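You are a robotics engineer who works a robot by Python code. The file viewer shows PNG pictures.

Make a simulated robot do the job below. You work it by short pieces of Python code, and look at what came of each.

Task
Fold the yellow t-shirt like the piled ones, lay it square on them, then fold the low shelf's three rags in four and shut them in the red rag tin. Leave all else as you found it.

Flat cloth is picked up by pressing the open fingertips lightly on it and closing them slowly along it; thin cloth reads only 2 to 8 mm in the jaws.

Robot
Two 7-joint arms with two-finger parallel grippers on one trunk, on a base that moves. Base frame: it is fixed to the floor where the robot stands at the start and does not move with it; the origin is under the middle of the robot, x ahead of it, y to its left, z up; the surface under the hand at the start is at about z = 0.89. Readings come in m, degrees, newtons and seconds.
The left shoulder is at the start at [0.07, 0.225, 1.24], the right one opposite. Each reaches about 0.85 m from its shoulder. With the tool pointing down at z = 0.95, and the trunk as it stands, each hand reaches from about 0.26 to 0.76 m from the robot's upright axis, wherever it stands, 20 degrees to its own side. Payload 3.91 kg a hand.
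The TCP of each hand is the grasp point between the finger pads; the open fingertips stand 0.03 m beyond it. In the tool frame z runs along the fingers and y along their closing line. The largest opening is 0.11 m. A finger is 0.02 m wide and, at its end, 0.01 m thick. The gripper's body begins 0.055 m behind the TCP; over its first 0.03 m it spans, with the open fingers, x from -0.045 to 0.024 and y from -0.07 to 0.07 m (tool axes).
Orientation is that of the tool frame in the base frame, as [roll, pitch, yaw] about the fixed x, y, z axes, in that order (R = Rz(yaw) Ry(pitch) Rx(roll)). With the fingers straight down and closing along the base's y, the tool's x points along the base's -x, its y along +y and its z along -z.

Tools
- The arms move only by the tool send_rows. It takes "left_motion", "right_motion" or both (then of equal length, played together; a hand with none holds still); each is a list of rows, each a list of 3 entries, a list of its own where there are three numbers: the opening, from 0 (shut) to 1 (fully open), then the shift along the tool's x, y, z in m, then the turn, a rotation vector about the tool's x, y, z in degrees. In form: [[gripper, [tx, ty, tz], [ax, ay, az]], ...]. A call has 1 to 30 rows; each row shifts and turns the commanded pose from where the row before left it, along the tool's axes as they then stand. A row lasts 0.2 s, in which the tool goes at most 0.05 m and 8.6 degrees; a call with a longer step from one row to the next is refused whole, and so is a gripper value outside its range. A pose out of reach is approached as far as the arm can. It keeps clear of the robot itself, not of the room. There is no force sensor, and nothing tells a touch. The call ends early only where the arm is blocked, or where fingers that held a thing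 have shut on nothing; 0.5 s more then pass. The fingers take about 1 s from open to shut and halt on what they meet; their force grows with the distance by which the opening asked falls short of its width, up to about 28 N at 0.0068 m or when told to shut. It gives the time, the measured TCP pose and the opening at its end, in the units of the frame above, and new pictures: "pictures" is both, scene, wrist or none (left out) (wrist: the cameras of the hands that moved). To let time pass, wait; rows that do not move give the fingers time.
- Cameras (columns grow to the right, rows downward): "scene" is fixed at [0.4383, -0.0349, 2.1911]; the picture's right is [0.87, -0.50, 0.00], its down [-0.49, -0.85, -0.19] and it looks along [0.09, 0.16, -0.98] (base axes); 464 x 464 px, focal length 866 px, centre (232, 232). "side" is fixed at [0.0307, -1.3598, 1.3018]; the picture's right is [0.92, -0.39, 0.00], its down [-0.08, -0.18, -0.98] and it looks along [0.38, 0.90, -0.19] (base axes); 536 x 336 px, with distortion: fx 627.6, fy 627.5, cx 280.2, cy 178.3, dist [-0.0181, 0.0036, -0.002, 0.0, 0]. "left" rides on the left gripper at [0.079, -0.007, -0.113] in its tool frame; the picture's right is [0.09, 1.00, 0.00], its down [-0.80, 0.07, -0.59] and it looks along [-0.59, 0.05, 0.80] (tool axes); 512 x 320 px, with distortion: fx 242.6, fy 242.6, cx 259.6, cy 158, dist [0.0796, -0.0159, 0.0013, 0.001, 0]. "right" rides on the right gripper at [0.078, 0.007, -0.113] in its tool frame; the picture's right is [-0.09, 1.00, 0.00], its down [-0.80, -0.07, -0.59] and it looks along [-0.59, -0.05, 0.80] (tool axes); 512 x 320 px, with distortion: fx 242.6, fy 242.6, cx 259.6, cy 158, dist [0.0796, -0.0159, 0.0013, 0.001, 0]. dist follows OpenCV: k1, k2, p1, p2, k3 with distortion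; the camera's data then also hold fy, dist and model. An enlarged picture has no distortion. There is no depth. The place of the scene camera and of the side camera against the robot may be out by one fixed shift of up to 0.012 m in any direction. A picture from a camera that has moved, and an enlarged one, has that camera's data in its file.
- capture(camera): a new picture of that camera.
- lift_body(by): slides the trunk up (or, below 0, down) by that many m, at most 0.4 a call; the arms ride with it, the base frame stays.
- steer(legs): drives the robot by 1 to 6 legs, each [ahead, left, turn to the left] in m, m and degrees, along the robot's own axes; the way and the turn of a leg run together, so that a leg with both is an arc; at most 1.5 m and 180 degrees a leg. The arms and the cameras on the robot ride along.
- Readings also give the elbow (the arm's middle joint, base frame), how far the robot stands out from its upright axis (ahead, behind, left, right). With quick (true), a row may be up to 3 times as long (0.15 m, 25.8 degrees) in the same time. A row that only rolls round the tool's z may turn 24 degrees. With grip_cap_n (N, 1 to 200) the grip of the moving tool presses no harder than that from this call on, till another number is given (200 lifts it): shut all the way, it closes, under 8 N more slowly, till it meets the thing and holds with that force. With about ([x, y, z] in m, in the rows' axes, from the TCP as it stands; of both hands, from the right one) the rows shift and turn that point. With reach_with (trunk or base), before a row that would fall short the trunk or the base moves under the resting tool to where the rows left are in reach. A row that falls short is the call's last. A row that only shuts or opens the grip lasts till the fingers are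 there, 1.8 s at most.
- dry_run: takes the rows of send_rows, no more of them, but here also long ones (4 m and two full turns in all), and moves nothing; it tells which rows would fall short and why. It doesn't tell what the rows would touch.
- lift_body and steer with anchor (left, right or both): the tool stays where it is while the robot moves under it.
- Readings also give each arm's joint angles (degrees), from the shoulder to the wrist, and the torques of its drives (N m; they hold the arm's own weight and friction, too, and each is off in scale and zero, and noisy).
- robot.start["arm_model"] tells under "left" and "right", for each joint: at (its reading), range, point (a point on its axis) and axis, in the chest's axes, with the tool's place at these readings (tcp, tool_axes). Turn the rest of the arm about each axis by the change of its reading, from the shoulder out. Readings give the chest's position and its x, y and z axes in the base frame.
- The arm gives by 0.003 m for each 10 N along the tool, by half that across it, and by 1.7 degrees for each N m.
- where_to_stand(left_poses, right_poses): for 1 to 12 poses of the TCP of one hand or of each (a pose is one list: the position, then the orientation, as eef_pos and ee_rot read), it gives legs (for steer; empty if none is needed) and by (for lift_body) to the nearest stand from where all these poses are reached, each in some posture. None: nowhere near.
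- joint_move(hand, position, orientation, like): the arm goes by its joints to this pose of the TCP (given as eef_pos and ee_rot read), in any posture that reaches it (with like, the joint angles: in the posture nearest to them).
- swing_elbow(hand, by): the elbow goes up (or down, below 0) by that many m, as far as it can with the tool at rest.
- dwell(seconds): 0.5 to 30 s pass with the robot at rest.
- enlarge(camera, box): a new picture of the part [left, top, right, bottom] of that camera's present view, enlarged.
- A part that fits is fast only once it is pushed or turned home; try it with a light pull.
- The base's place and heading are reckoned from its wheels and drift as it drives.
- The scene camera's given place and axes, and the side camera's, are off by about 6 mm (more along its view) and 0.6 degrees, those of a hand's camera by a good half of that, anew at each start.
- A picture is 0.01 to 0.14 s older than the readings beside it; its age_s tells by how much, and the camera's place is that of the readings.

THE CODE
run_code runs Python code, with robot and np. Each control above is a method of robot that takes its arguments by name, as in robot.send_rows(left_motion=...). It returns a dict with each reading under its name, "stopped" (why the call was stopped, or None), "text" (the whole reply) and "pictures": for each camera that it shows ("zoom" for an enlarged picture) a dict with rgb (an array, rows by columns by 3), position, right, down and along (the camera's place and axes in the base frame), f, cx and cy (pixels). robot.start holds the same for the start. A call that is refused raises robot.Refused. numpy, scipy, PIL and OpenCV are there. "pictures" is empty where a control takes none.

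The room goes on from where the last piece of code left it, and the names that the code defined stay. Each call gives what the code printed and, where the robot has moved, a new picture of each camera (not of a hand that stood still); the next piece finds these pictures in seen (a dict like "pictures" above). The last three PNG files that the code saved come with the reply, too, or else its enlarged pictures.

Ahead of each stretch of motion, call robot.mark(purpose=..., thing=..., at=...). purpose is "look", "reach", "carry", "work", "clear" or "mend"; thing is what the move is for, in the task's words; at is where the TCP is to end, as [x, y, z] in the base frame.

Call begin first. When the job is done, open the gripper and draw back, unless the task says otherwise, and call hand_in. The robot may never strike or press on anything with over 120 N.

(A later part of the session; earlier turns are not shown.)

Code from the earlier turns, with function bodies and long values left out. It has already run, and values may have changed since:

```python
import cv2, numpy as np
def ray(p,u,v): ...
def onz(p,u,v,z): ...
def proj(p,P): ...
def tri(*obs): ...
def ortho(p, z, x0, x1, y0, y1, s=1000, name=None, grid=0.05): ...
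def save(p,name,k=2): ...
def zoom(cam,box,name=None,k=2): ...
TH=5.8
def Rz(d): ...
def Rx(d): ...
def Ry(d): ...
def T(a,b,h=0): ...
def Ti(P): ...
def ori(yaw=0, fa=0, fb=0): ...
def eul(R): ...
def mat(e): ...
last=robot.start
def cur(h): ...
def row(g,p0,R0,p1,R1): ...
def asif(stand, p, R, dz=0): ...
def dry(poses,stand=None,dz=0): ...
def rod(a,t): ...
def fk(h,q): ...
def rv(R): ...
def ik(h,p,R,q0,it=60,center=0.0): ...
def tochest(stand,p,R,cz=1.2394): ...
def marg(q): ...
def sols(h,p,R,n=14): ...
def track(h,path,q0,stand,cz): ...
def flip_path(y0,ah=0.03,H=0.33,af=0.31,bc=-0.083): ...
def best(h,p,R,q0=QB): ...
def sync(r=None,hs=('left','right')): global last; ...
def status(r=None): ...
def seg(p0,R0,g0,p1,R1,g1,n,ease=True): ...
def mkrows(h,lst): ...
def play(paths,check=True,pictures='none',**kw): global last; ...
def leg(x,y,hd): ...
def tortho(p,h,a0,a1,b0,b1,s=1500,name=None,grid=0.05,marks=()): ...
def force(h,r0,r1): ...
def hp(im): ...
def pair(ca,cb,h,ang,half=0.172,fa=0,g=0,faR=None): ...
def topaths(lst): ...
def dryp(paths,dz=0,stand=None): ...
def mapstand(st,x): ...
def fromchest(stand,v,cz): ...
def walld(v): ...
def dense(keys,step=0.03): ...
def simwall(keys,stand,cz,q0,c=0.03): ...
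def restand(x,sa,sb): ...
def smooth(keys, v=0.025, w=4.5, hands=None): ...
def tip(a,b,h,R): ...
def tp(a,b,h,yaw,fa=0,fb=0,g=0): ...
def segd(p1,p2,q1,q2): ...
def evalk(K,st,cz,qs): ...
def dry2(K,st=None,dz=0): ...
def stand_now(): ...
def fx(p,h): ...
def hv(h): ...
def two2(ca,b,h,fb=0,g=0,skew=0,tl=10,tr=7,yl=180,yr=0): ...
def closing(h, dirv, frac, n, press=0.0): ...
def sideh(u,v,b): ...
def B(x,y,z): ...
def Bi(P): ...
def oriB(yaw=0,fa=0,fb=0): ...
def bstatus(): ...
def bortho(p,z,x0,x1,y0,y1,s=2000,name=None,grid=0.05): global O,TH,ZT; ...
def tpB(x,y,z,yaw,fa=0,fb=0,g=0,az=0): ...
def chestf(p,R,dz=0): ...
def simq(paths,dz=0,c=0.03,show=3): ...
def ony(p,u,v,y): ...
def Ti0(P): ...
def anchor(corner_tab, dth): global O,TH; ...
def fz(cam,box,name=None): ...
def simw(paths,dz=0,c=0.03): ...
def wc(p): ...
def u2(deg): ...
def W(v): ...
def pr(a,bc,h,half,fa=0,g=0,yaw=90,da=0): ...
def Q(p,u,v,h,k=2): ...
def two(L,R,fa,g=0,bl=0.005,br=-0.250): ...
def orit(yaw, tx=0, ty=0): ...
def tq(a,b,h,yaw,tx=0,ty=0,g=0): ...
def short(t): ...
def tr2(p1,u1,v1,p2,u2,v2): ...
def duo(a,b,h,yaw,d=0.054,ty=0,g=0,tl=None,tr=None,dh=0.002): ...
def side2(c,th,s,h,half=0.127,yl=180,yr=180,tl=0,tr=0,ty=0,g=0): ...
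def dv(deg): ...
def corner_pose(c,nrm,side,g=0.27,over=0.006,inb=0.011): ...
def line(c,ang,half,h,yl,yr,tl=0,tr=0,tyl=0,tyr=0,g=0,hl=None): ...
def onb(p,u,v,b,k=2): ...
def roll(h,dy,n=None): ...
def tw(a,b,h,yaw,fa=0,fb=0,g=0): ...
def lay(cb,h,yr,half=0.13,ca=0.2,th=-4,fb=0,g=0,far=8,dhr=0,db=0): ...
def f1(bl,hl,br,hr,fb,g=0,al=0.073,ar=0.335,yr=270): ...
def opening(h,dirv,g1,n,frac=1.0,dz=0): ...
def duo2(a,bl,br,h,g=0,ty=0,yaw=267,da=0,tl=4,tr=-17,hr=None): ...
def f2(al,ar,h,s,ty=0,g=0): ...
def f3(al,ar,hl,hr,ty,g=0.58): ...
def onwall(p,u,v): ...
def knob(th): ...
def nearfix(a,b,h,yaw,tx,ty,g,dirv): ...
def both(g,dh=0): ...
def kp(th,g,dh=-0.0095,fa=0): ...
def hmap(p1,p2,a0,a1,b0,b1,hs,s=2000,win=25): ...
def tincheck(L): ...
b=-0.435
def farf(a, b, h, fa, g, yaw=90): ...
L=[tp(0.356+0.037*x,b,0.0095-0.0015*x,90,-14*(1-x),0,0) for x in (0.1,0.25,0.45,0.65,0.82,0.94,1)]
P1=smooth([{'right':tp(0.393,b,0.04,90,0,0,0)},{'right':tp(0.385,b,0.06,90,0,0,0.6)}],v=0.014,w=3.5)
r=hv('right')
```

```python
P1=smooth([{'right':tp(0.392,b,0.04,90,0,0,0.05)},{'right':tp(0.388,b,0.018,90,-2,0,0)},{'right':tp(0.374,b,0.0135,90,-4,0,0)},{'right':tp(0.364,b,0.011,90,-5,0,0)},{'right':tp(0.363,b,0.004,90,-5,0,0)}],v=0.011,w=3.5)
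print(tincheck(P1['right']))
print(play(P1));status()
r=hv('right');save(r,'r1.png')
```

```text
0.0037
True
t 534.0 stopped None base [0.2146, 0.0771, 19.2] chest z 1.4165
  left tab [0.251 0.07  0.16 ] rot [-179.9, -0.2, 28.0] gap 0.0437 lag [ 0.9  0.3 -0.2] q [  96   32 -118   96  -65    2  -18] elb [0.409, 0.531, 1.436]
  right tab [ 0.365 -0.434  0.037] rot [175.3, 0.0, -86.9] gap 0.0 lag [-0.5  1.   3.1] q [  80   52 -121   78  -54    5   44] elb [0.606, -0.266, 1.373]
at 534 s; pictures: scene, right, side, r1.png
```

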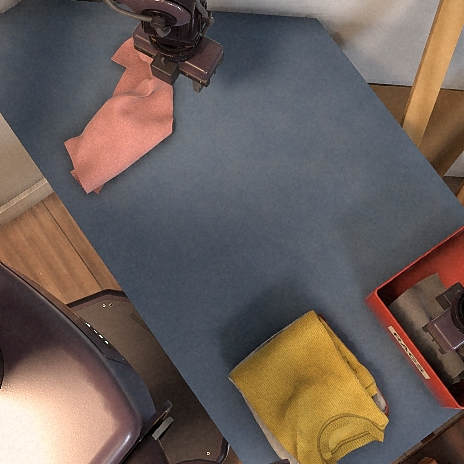

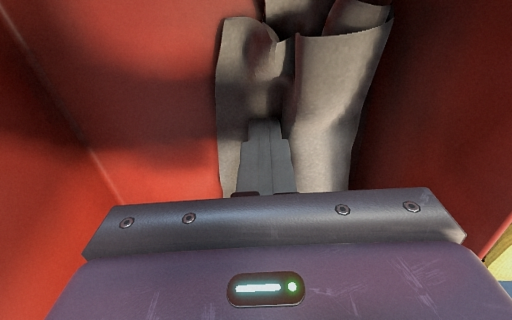

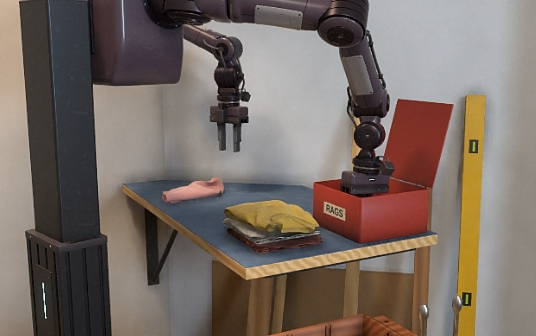

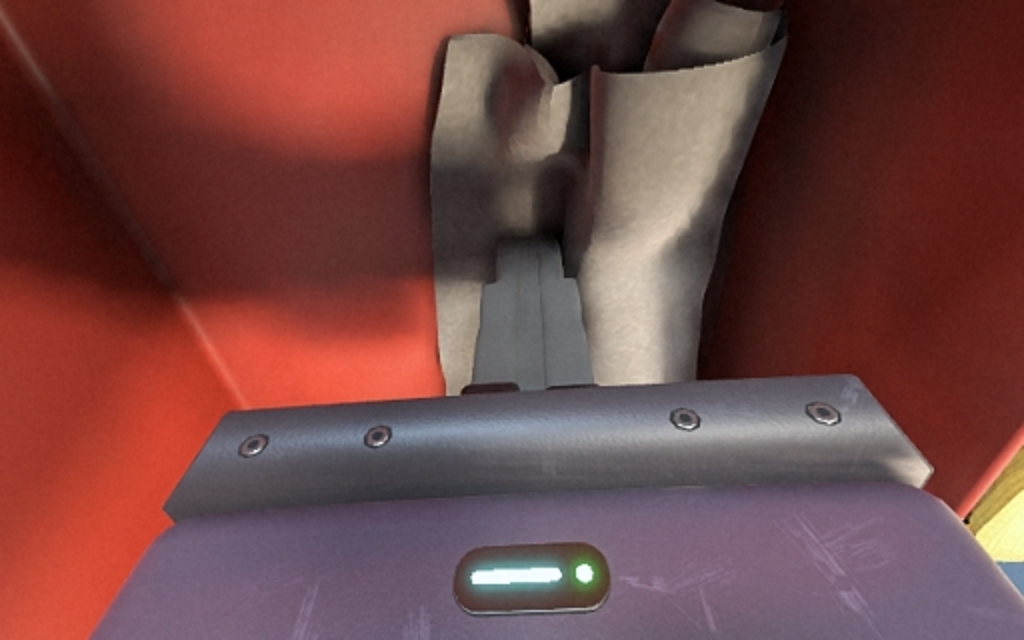

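```python
L=[tp(0.363+0.052*x,b,0.0035+0.01*abs(np.sin(np.radians(-5+11*x))),90,-5+11*x,0,0) for x in (0.06,0.16,0.3,0.45,0.6,0.75,0.88,0.96,1)]
print(tincheck(L),play({'right':L}));status()
r=hv('right');save(r,'r1.png')
s=fz('scene',[364,250,464,370],'s.png')
```

```text
0.0058 True
t 536.2 stopped None base [0.2146, 0.0771, 19.2] chest z 1.4163
  left tab [0.251 0.07  0.16 ] rot [-179.9, -0.2, 28.0] gap 0.0437 lag [ 0.7  0.5 -0.4] q [  96   32 -118   96  -65    2  -18] elb [0.41, 0.531, 1.435]
  right tab [ 0.41  -0.434  0.036] rot [-174.2, -0.3, -86.8] gap 0.0 lag [-2.   1.3  1.7] q [  80   52 -120   77  -47   -2   43] elb [0.606, -0.267, 1.37]
at 536 s; pictures: scene, right, side, r1.png, s.png
```

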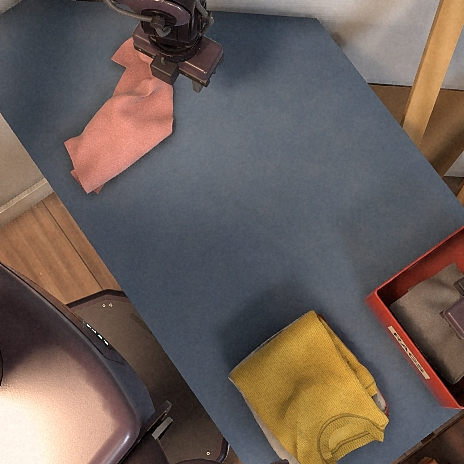

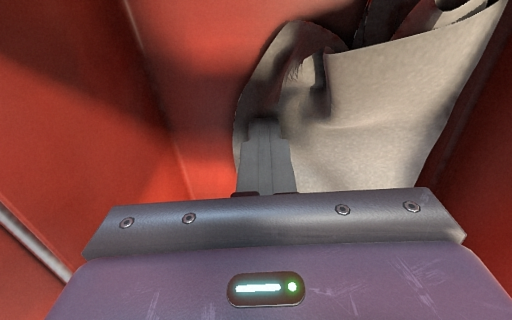

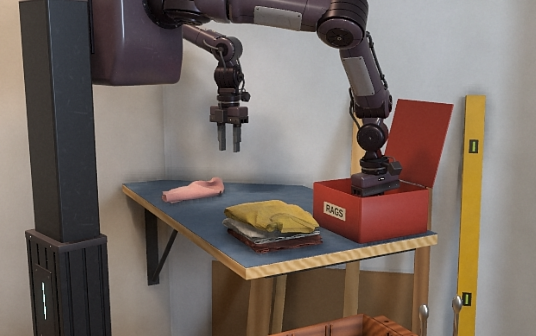

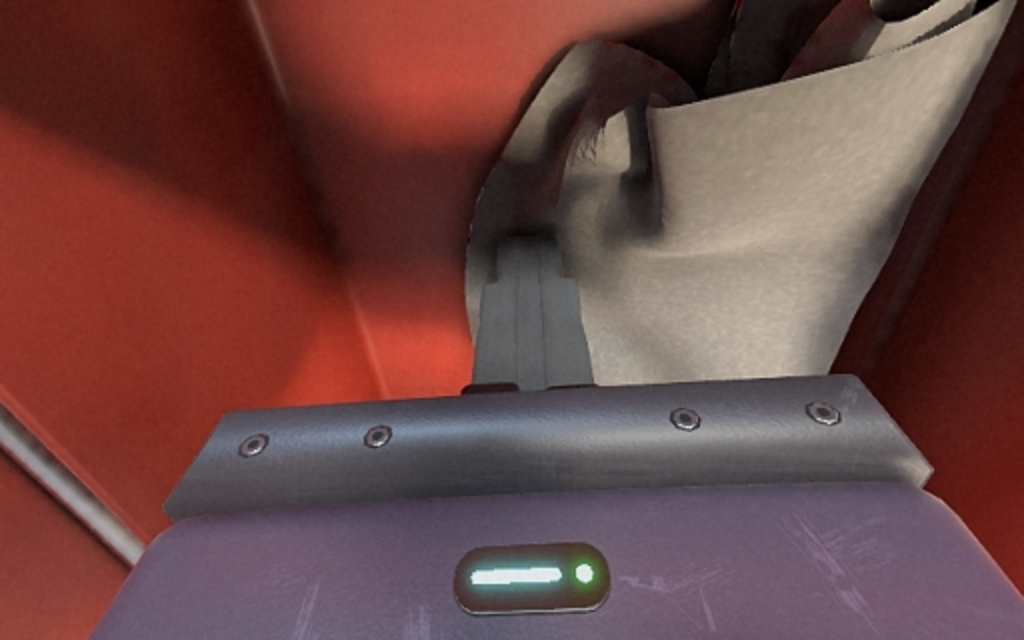

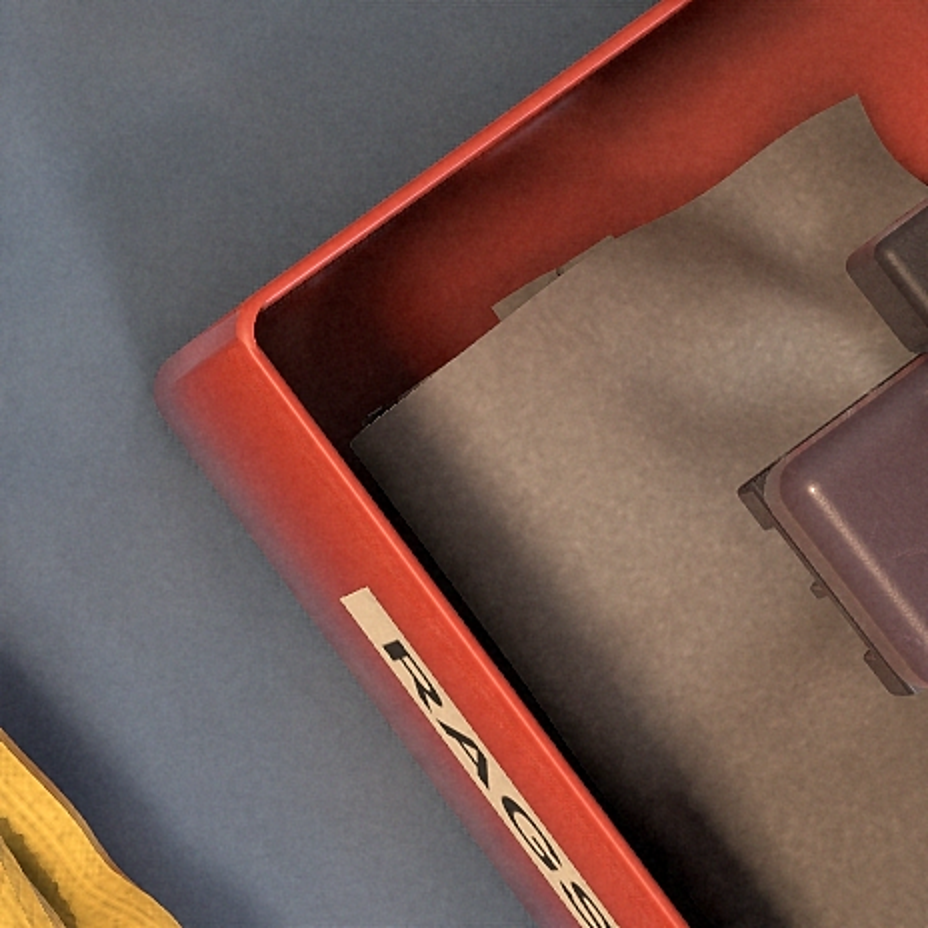

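```python
robot.mark(purpose='mend',thing='grey rag',at=T(0.32,-0.433,0.036).round(3).tolist())
P1=smooth([{'right':tp(0.408,b,0.04,90,4,0,0)},{'right':tp(0.37,b,0.07,50,0,0,0.2)},{'right':tp(0.335,-0.433,0.06,0,-6,0,0.44)}],v=0.02,w=7.5)
print(tincheck(P1['right']))
print(short(dry2([{'right':tp(0.335,-0.433,0.06,0,-6,0,0.44)},{'right':tp(0.318,-0.433,0.004,0,-10,0,0.44)},{'right':tp(0.37,-0.433,0.27,0,0,0,0.44)},{'right':tp(0.45,-0.433,0.13,0,10,0,0.44)}])))
print(play(P1));status()
r=hv('right');save(r,'r1.png')
s=fz('scene',[364,250,464,370],'s.png')
```

```text
0.0068
every row is in reach
True
t 540.0 stopped None base [0.2146, 0.0771, 19.2] chest z 1.4167
  left tab [0.251 0.07  0.16 ] rot [-179.9, -0.2, 28.0] gap 0.0437 lag [ 1.1  0.1 -0.2] q [  96   32 -118   96  -65    2  -18] elb [0.409, 0.531, 1.436]
  right tab [ 0.337 -0.432  0.09 ] rot [179.9, -6.0, -176.9] gap 0.0472 lag [-1.3  0.8  0.4] q [  79   61 -108   90  -66   -1  134] elb [0.58, -0.305, 1.379]
at 540 s; pictures: scene, right, side, r1.png, s.png
```

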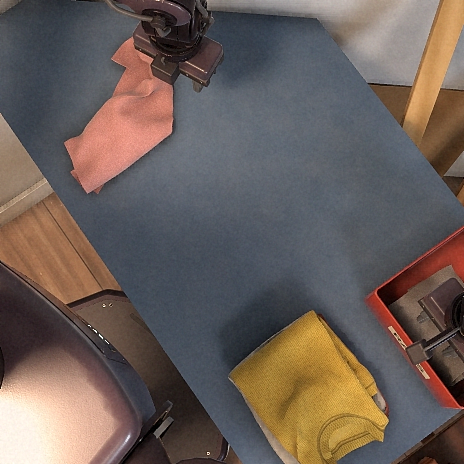

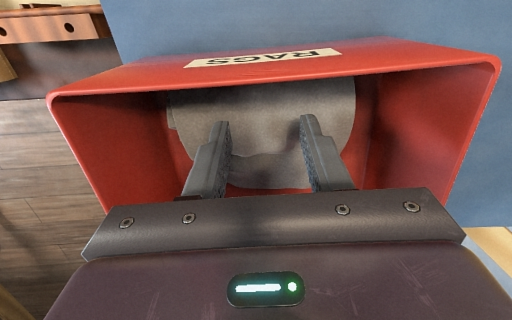

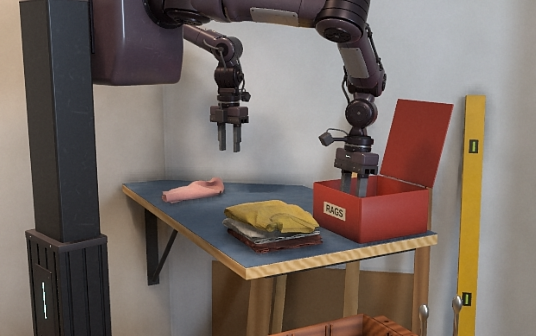

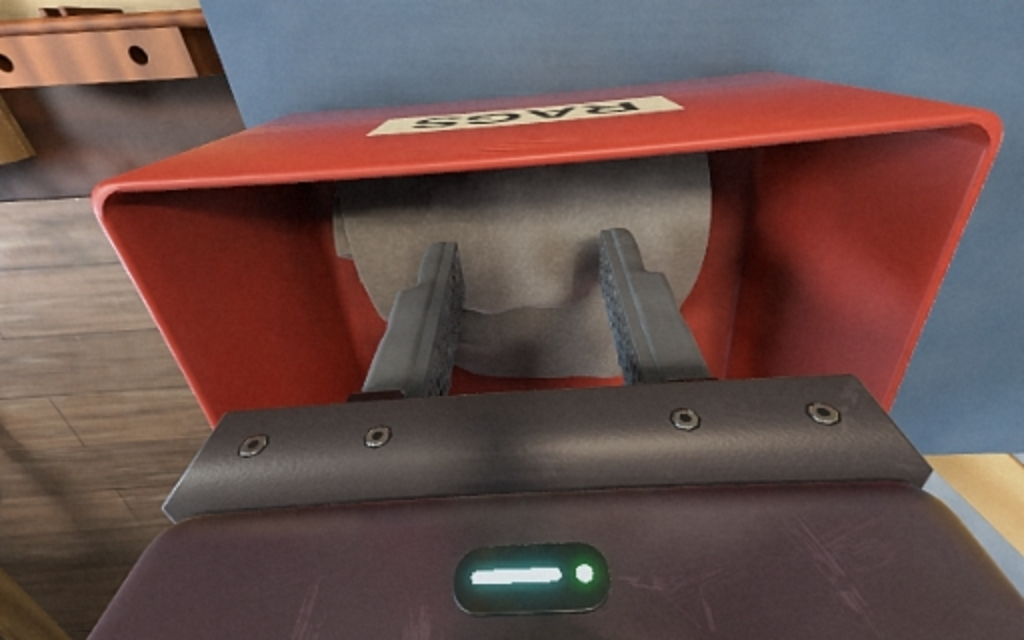

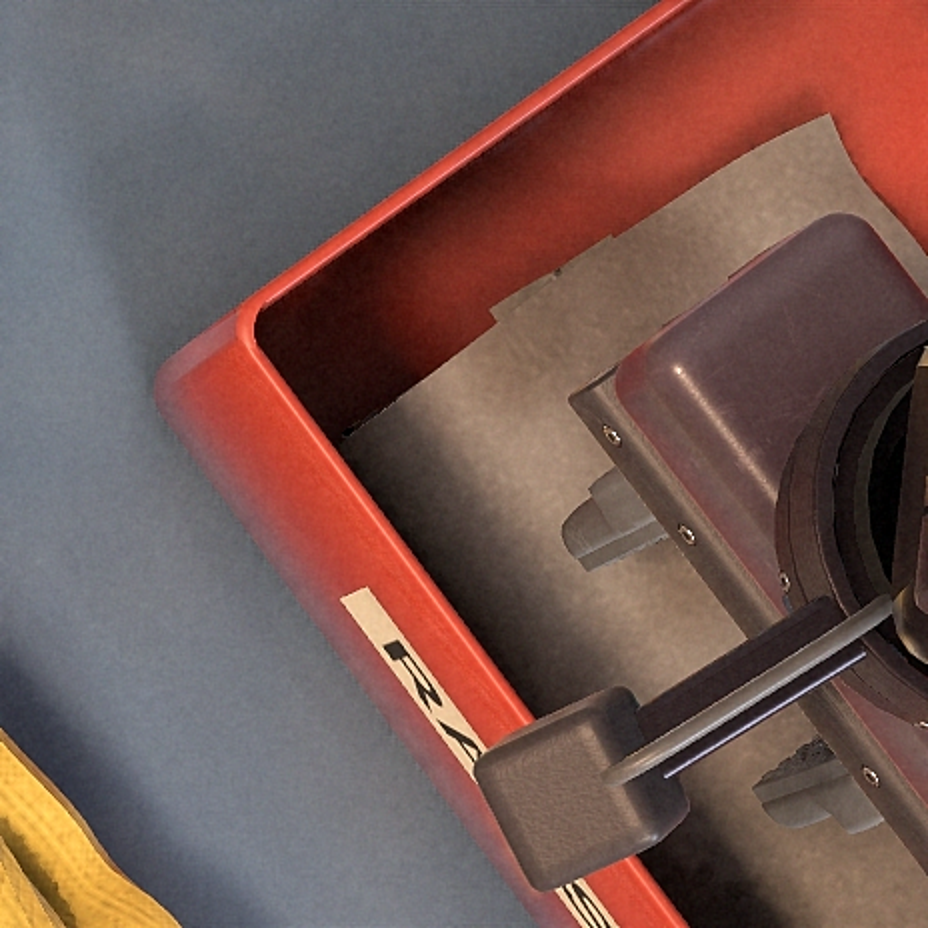

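```python
P1=smooth([{'right':tp(0.318,-0.433,0.035,0,-11,0,0.44)},{'right':tp(0.313,-0.433,0.0075,0,-11,0,0.44)}],v=0.013,w=4)
print(tincheck(P1['right']))
print(play(P1));status()
r=hv('right');save(r,'r1.png')
s=fz('scene',[364,250,464,370],'s.png')
```

```text
0.0067
True
t 541.6 stopped None base [0.2146, 0.0771, 19.2] chest z 1.4169
  left tab [0.25  0.071 0.16 ] rot [180.0, -0.2, 28.0] gap 0.0437 lag [-0.2  1.1 -0.4] q [  96   32 -118   95  -65    2  -18] elb [0.41, 0.53, 1.435]
  right tab [ 0.318 -0.43   0.043] rot [179.9, -10.6, -176.9] gap 0.0468 lag [-0.6  2.7  6.1] q [  72   56 -109   82  -64    2  132] elb [0.59, -0.286, 1.356]
at 542 s; pictures: scene, right, side, r1.png, s.png
```

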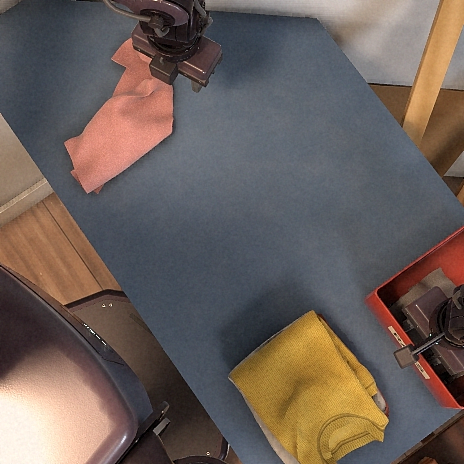

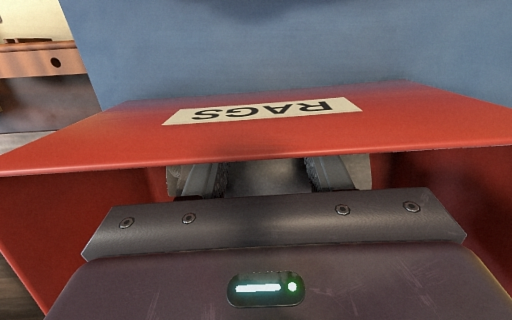

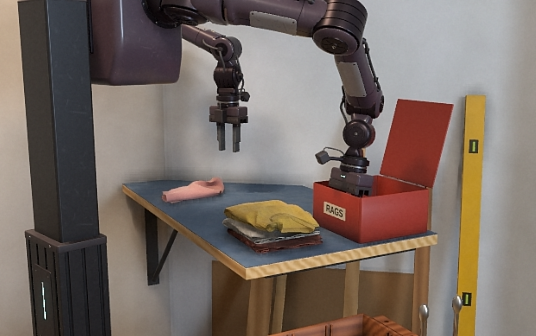

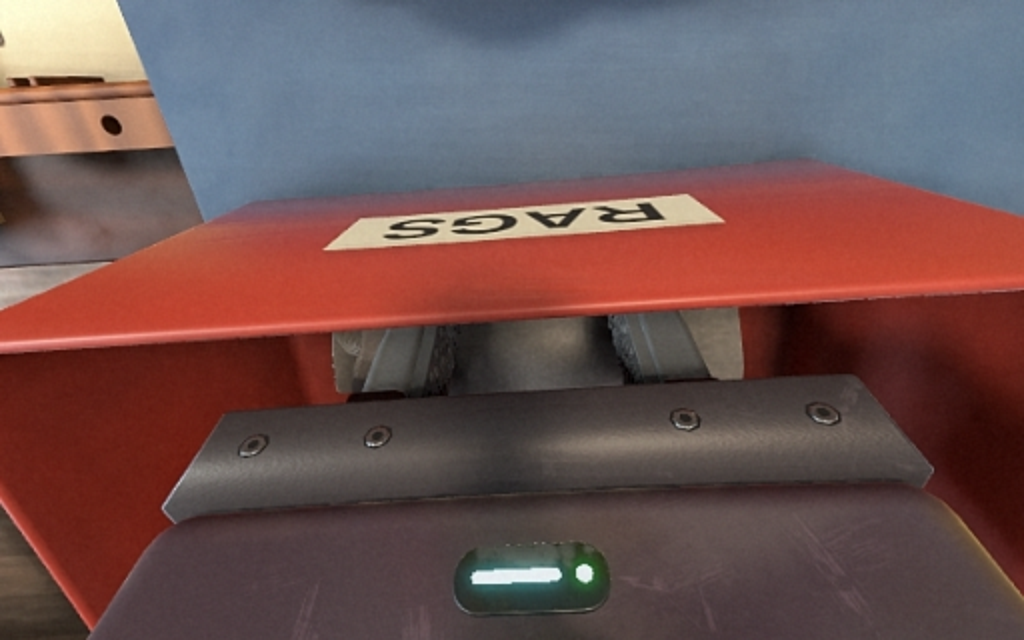

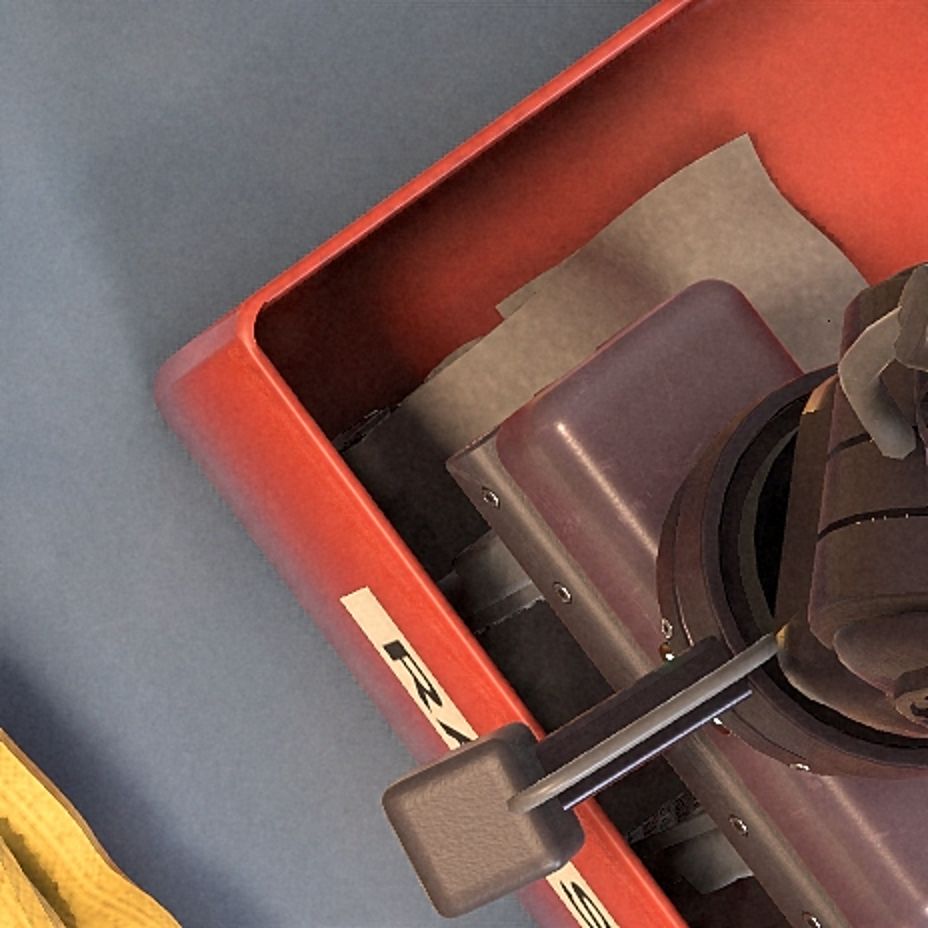

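```python
L=[tp(0.313,-0.433,0.0095,0,-11,0,g) for g in list(np.linspace(0.44,0.06,8))+[0]]
print(play({'right':L}));status()
P1=smooth([{'right':tp(0.322,-0.433,0.05,0,-9)},{'right':tp(0.36,-0.433,0.14,0,-3)},{'right':tp(0.39,-0.433,0.25,0,0)}],v=0.022,w=4)
print(tincheck(P1['right']))
print(play(P1));status()
r=hv('right');save(r,'r1.png')
z=fz('side',[300,60,450,210],'z.png')
```

```text
True
t 548.6 stopped None base [0.2146, 0.0771, 19.2] chest z 1.4167
  left tab [0.251 0.07  0.16 ] rot [180.0, -0.2, 28.0] gap 0.0437 lag [ 0.5  0.4 -0.3] q [  96   32 -118   96  -65    2  -18] elb [0.4099, 0.531, 1.435]
  right tab [ 0.318 -0.431  0.043] rot [-179.7, -11.0, -177.1] gap 0.0062 lag [-1.3  1.4  3.6] q [  72   56 -108   82  -64    2  133] elb [0.59, -0.285, 1.355]
0.0076
True
t 551.7 stopped None base [0.2146, 0.0771, 19.2] chest z 1.4159
  left tab [0.251 0.07  0.16 ] rot [-179.9, -0.2, 28.0] gap 0.0437 lag [ 1.2  0.2 -0.4] q [  96   32 -118   96  -65    2  -18] elb [0.409, 0.531, 1.435]
  right tab [ 0.389 -0.432  0.28 ] rot [-179.9, 0.0, -177.0] gap 0.002 lag [-1.1  0.9  0.4] q [ 117   62 -122   97  -80   11  138] elb [0.568, -0.312, 1.478]
at 552 s; pictures: scene, right, side, r1.png, z.png
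```

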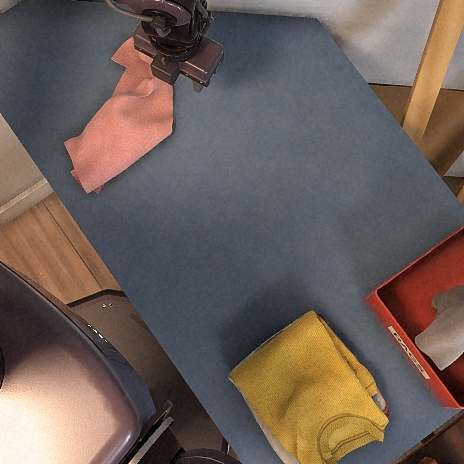

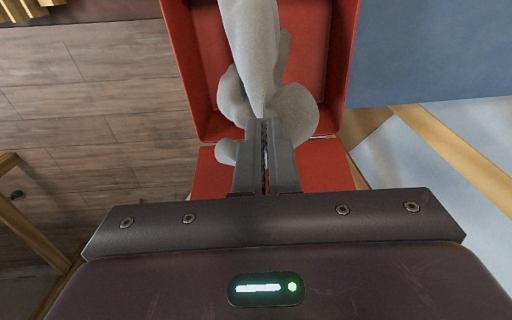

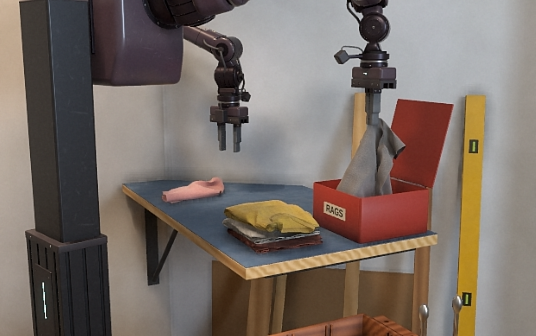

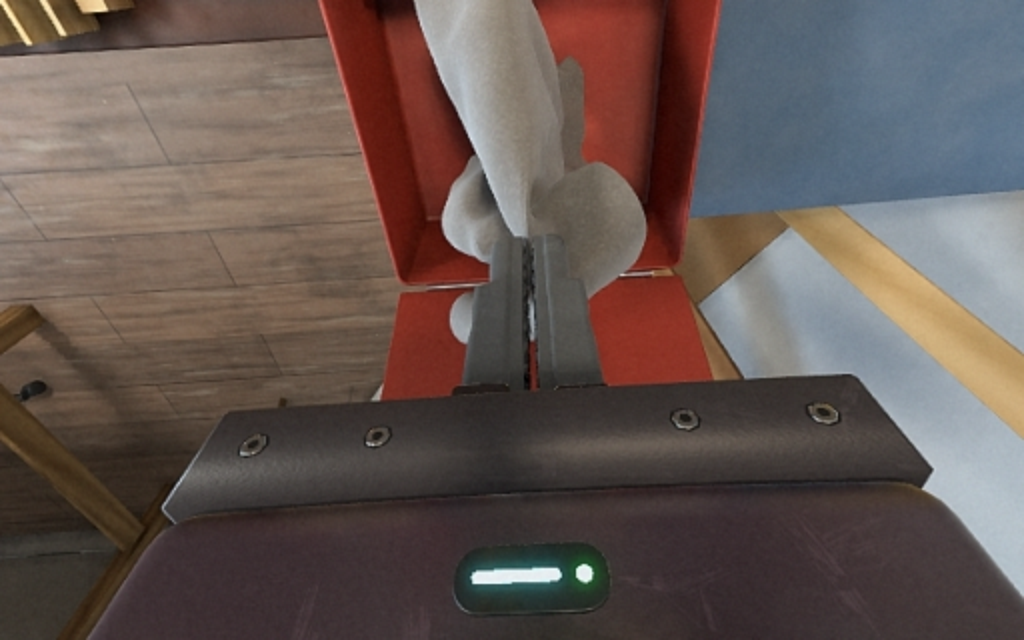

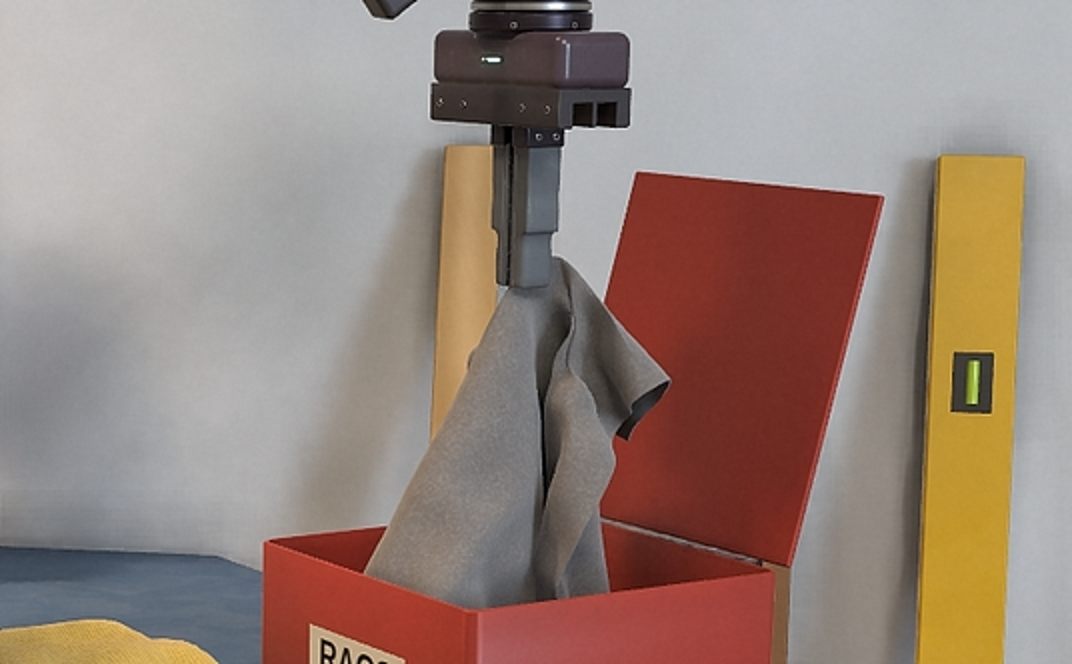

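```python
print(stand_now(), TH)
def pair(a,bc,h,half=0.055,tl=4,fa=0,g=0,yl=270,yr=90):
    return {'left':tp(a,bc+half,h,yl,fa,-tl,g),'right':tp(a,bc-half,h,yr,fa,tl,g)}
sa,sb,sh=stand_now()
for hd in (0,-8,-15,-22):
    for half,tl in ((0.055,4),(0.052,7)):
        K=[pair(0.35,-0.432,0.27,half,tl),pair(0.44,-0.432,0.14,half,tl,15),pair(0.345,-0.432,0.03,half,tl)]
        print(hd,half,tl,short(dry2(K,(sa,sb,hd))))
```

```text
(np.float64(-0.17057480891800939), np.float64(-0.2015939192321012), 16.0) 3.1999999999999997
0 0.055 4 left hand would fall short: row 1, 2, 3 (row 1: the arm would meet the robot's body 0.026 6.0; no clear posture reaches the last pose from here; it does with the base 0.0
0 0.052 7 left hand would fall short: row 1, 2, 3 (row 1: the arm would meet the robot's body 0.011 3.0; no clear posture reaches the last pose from here; it does with the base 0.1
-8 0.055 4 left hand would fall short: row 3 (row 3: the arm would meet the robot's body 0.028 3.0; the last pose is in reach with the trunk moved by -0.05 m)
-8 0.052 7 every row is in reach
-15 0.055 4 every row is in reach
-15 0.052 7 every row is in reach
-22 0.055 4 every row is in reach
-22 0.052 7 every row is in reach
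at 554 s; pictures: scene, side
```

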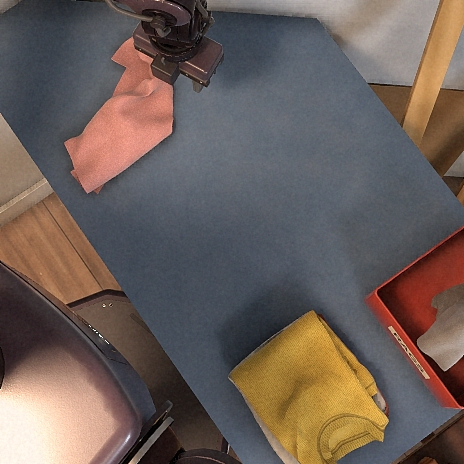

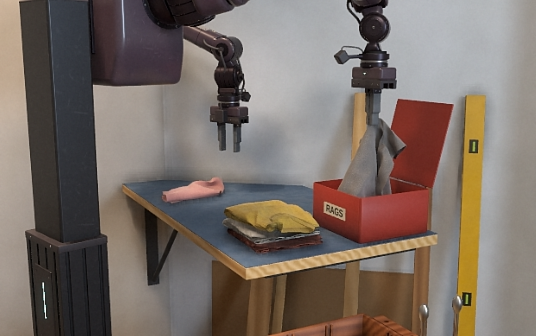

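```python
print(last.keys())
print(last['text'])
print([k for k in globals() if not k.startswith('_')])
s=wc(robot.capture(camera='scene')['pictures']['scene'])
im=tortho(s,-0.89+0.30,-0.5,0.3,-0.7,0.2,s=1000,name='o.png',grid=0.1,marks=[(sa,sb)])
```

```text
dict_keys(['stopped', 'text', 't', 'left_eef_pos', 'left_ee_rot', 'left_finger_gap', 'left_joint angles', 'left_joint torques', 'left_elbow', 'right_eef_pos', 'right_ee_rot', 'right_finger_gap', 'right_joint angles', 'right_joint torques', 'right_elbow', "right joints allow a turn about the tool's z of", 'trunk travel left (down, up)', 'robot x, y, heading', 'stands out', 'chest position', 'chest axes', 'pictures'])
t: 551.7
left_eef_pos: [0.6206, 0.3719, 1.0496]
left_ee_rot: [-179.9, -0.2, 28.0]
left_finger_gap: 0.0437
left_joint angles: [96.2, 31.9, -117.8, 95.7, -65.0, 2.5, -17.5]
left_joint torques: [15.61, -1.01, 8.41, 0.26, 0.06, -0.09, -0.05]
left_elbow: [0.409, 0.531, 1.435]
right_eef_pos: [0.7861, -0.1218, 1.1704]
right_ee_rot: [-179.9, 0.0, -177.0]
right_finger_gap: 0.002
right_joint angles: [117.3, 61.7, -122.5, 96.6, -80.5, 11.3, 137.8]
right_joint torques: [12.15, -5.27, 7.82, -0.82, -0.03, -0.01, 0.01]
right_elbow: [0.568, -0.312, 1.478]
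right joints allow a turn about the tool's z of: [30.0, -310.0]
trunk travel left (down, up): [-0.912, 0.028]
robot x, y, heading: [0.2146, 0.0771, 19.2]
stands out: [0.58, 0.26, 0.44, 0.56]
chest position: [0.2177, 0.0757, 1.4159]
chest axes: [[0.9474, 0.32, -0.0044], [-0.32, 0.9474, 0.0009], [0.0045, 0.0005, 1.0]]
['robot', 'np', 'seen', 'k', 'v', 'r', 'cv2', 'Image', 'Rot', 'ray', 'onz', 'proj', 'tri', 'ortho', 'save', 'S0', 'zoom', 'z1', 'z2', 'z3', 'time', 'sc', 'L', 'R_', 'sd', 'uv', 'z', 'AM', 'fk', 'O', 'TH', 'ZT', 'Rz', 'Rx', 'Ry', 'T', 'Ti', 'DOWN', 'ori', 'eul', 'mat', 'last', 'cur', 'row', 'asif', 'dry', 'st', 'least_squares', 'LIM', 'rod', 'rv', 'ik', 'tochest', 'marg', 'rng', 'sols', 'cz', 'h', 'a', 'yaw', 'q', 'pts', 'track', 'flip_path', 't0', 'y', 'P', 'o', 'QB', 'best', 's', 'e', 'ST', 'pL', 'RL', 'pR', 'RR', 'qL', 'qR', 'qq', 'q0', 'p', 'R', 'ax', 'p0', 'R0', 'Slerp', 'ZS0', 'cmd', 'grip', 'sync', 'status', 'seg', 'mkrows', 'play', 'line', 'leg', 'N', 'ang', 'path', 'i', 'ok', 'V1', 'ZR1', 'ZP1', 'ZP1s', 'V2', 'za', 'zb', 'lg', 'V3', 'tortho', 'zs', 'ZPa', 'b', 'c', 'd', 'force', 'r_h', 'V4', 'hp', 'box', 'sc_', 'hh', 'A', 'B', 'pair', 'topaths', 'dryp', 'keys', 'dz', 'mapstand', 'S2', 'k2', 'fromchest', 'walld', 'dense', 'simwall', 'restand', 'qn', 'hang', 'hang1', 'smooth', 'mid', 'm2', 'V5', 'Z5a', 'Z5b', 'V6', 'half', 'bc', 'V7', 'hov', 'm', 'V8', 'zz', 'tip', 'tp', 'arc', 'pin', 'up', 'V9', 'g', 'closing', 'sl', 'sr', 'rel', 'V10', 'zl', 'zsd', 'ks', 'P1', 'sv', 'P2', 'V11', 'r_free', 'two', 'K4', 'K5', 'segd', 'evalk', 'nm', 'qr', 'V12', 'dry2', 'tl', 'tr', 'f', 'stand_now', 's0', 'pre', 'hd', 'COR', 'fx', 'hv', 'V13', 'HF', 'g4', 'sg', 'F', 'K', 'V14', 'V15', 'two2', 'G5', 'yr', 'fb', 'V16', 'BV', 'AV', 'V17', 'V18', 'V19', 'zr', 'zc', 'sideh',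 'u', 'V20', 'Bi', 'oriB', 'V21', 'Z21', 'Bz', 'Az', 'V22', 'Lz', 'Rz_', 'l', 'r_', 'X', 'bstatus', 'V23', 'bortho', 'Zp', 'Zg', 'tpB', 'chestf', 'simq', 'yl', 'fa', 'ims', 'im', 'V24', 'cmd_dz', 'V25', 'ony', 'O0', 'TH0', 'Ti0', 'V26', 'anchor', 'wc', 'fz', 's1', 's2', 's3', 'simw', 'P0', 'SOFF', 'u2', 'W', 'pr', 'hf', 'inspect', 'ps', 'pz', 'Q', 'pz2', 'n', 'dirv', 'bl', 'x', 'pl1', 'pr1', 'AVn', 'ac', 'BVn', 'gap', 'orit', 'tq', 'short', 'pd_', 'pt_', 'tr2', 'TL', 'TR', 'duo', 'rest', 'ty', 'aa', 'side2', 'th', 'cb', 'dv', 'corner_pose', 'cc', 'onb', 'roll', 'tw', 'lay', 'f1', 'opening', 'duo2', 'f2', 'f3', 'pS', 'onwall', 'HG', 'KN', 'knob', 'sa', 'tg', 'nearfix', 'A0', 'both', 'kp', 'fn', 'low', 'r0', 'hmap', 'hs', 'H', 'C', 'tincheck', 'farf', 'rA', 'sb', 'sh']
at 554 s; pictures: o.png
```

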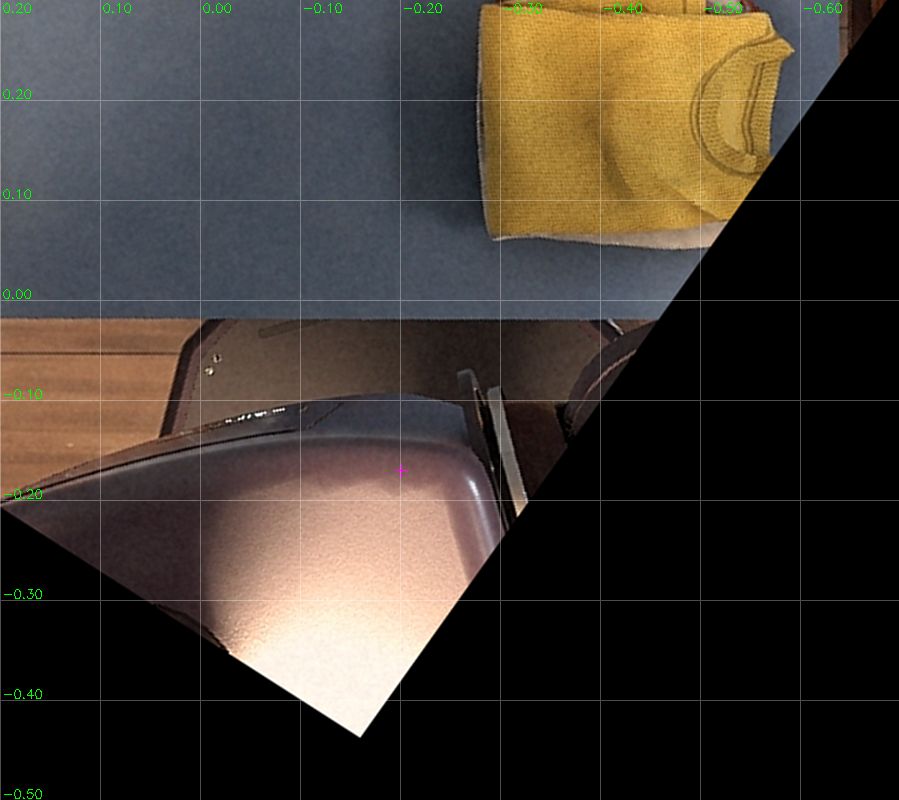

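```python
robot.mark(purpose='mend',thing='grey rag',at=T(0.30,-0.14,0.40).round(3).tolist())
K=[{'right':tp(0.385,-0.425,0.36,10,4)},{'right':tp(0.37,-0.37,0.44,25,10)},{'right':tp(0.34,-0.25,0.43,45,8)},{'right':tp(0.32,-0.16,0.37,60,0)}]
print(short(dry2(K)))
P1=smooth(K,v=0.03,w=5)
simw(P1)
```

```text
every row is in reach
right err 0.000 marg 0 elbow-wall 0.583 wrist-wall 0.295 cam-wall 0.388 [ 136.   17. -126.   97.  -65.   40.  120.]
at 554 s; pictures: scene, side
```

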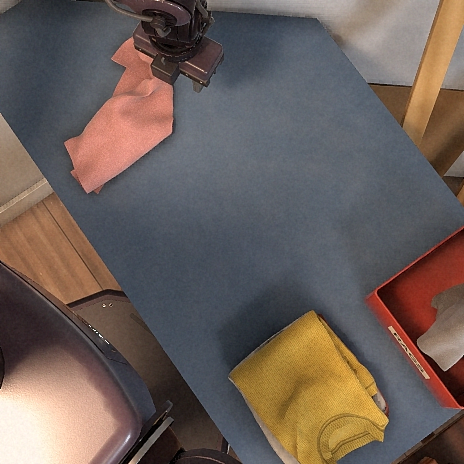

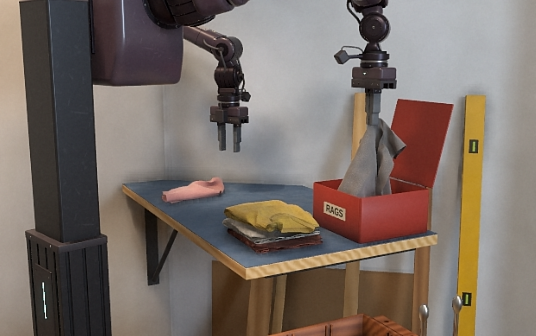

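```python
print(play(P1));status()
z=fz('side',[220,10,400,220],'z.png')
s=fz('scene',[200,60,420,280],'s.png')
l=hv('left');save(l,'l.png')
```

```text
True
t 558.0 stopped None base [0.2146, 0.0771, 19.2] chest z 1.4167
  left tab [0.251 0.071 0.159] rot [180.0, -0.2, 28.0] gap 0.0437 lag [ 0.7  1.4 -0.6] q [  96   32 -118   96  -65    2  -18] elb [0.409, 0.531, 1.436]
  right tab [ 0.319 -0.16   0.4  ] rot [179.9, 0.0, -117.1] gap 0.002 lag [-0.7  0.4  0.2] q [ 134   20 -122   98  -70   38  119] elb [0.582, -0.128, 1.608]
at 559 s; pictures: scene, right, side, z.png, s.png, l.png
```

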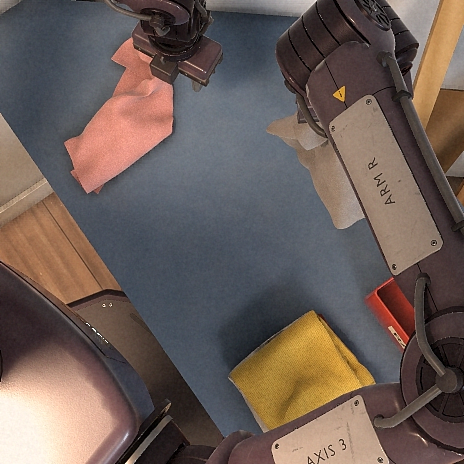

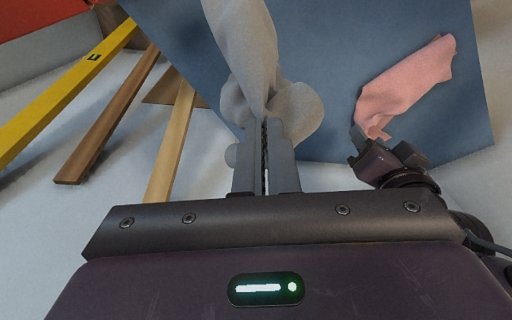

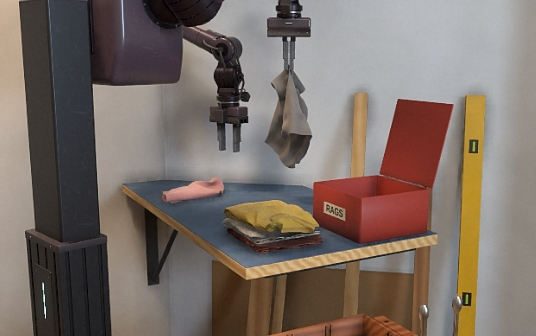

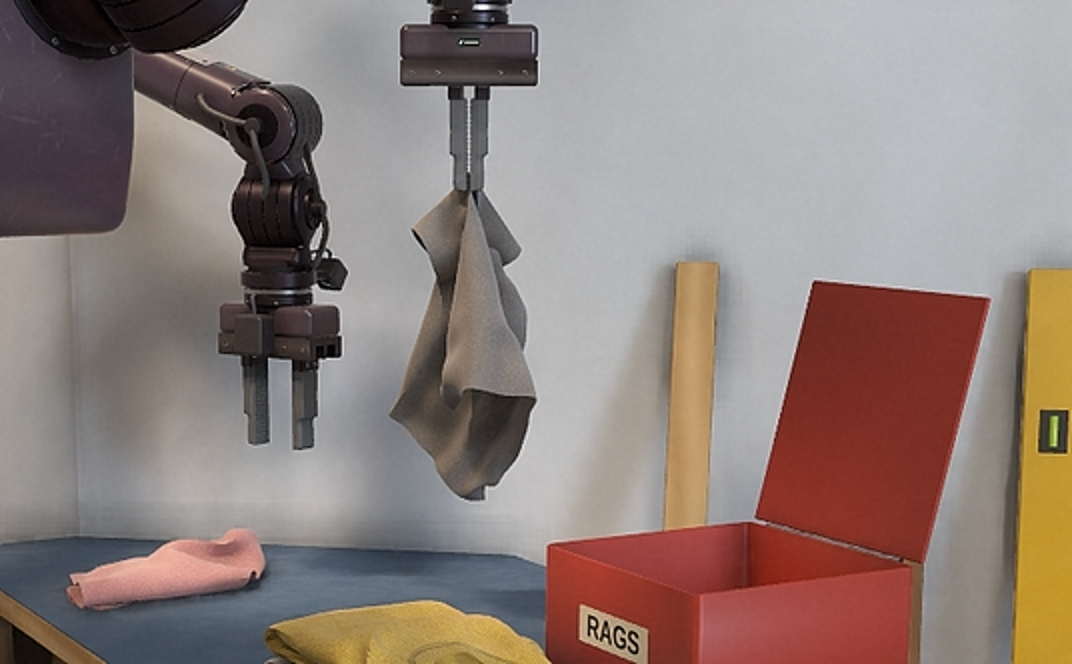

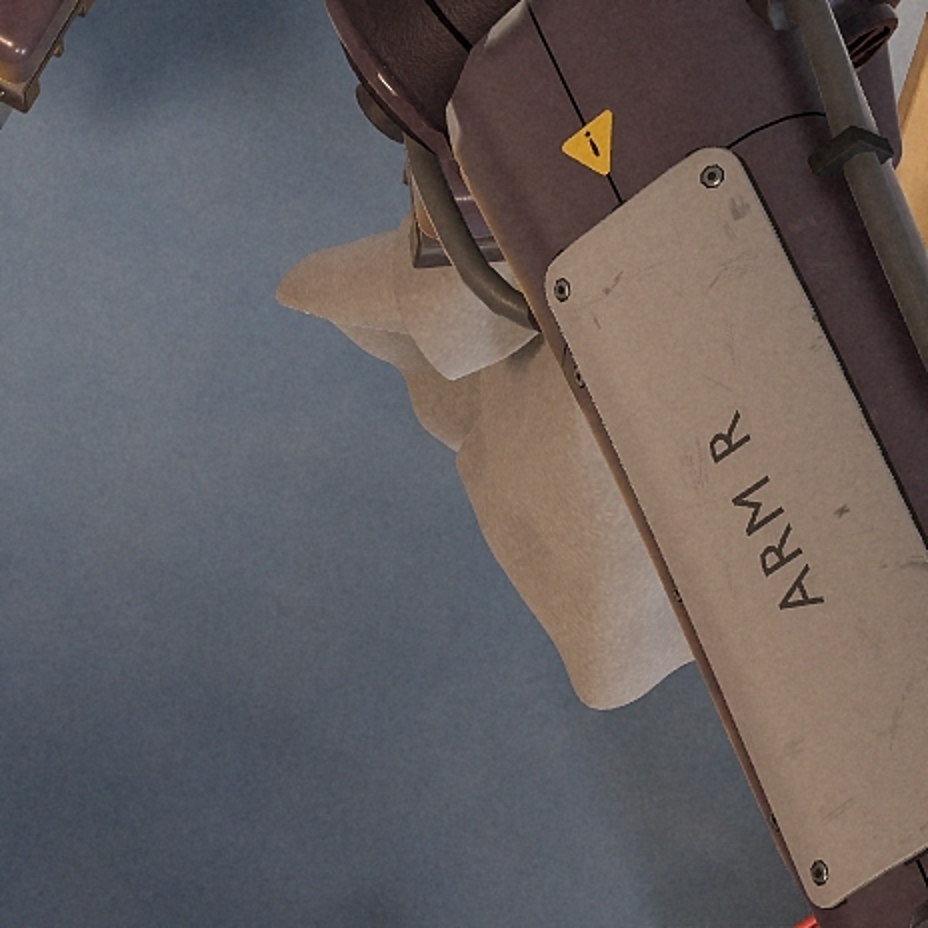

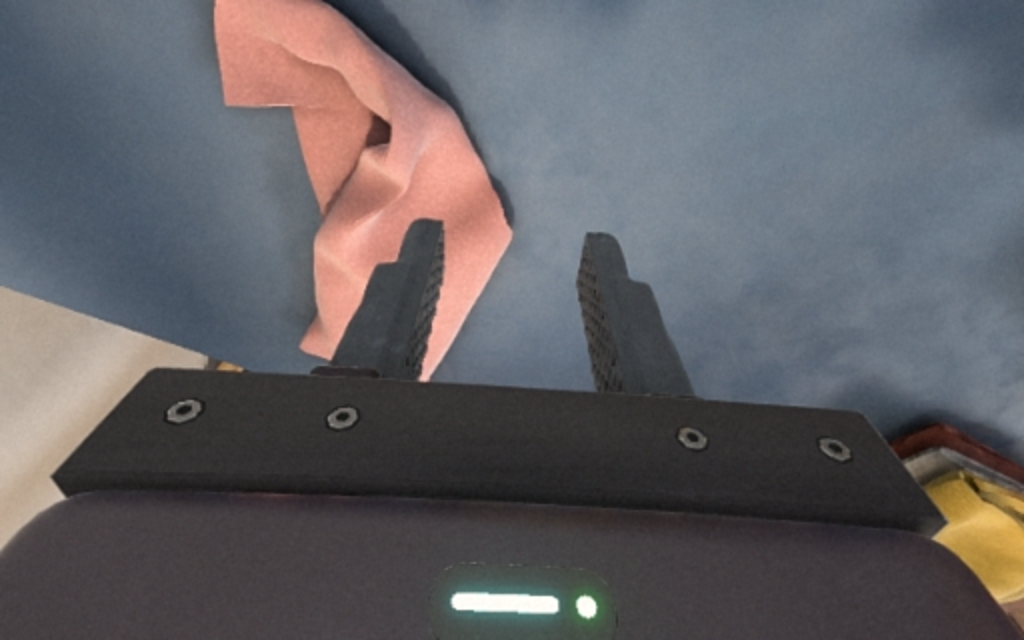

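```python
z=fz('side',[240,62,340,122],'z.png')
z2=fz('side',[240,115,340,175],'z2.png')
r=fz('right',[170,0,370,200],'r.png')
```

```text
at 560 s; pictures: z.png, z2.png, r.png
```

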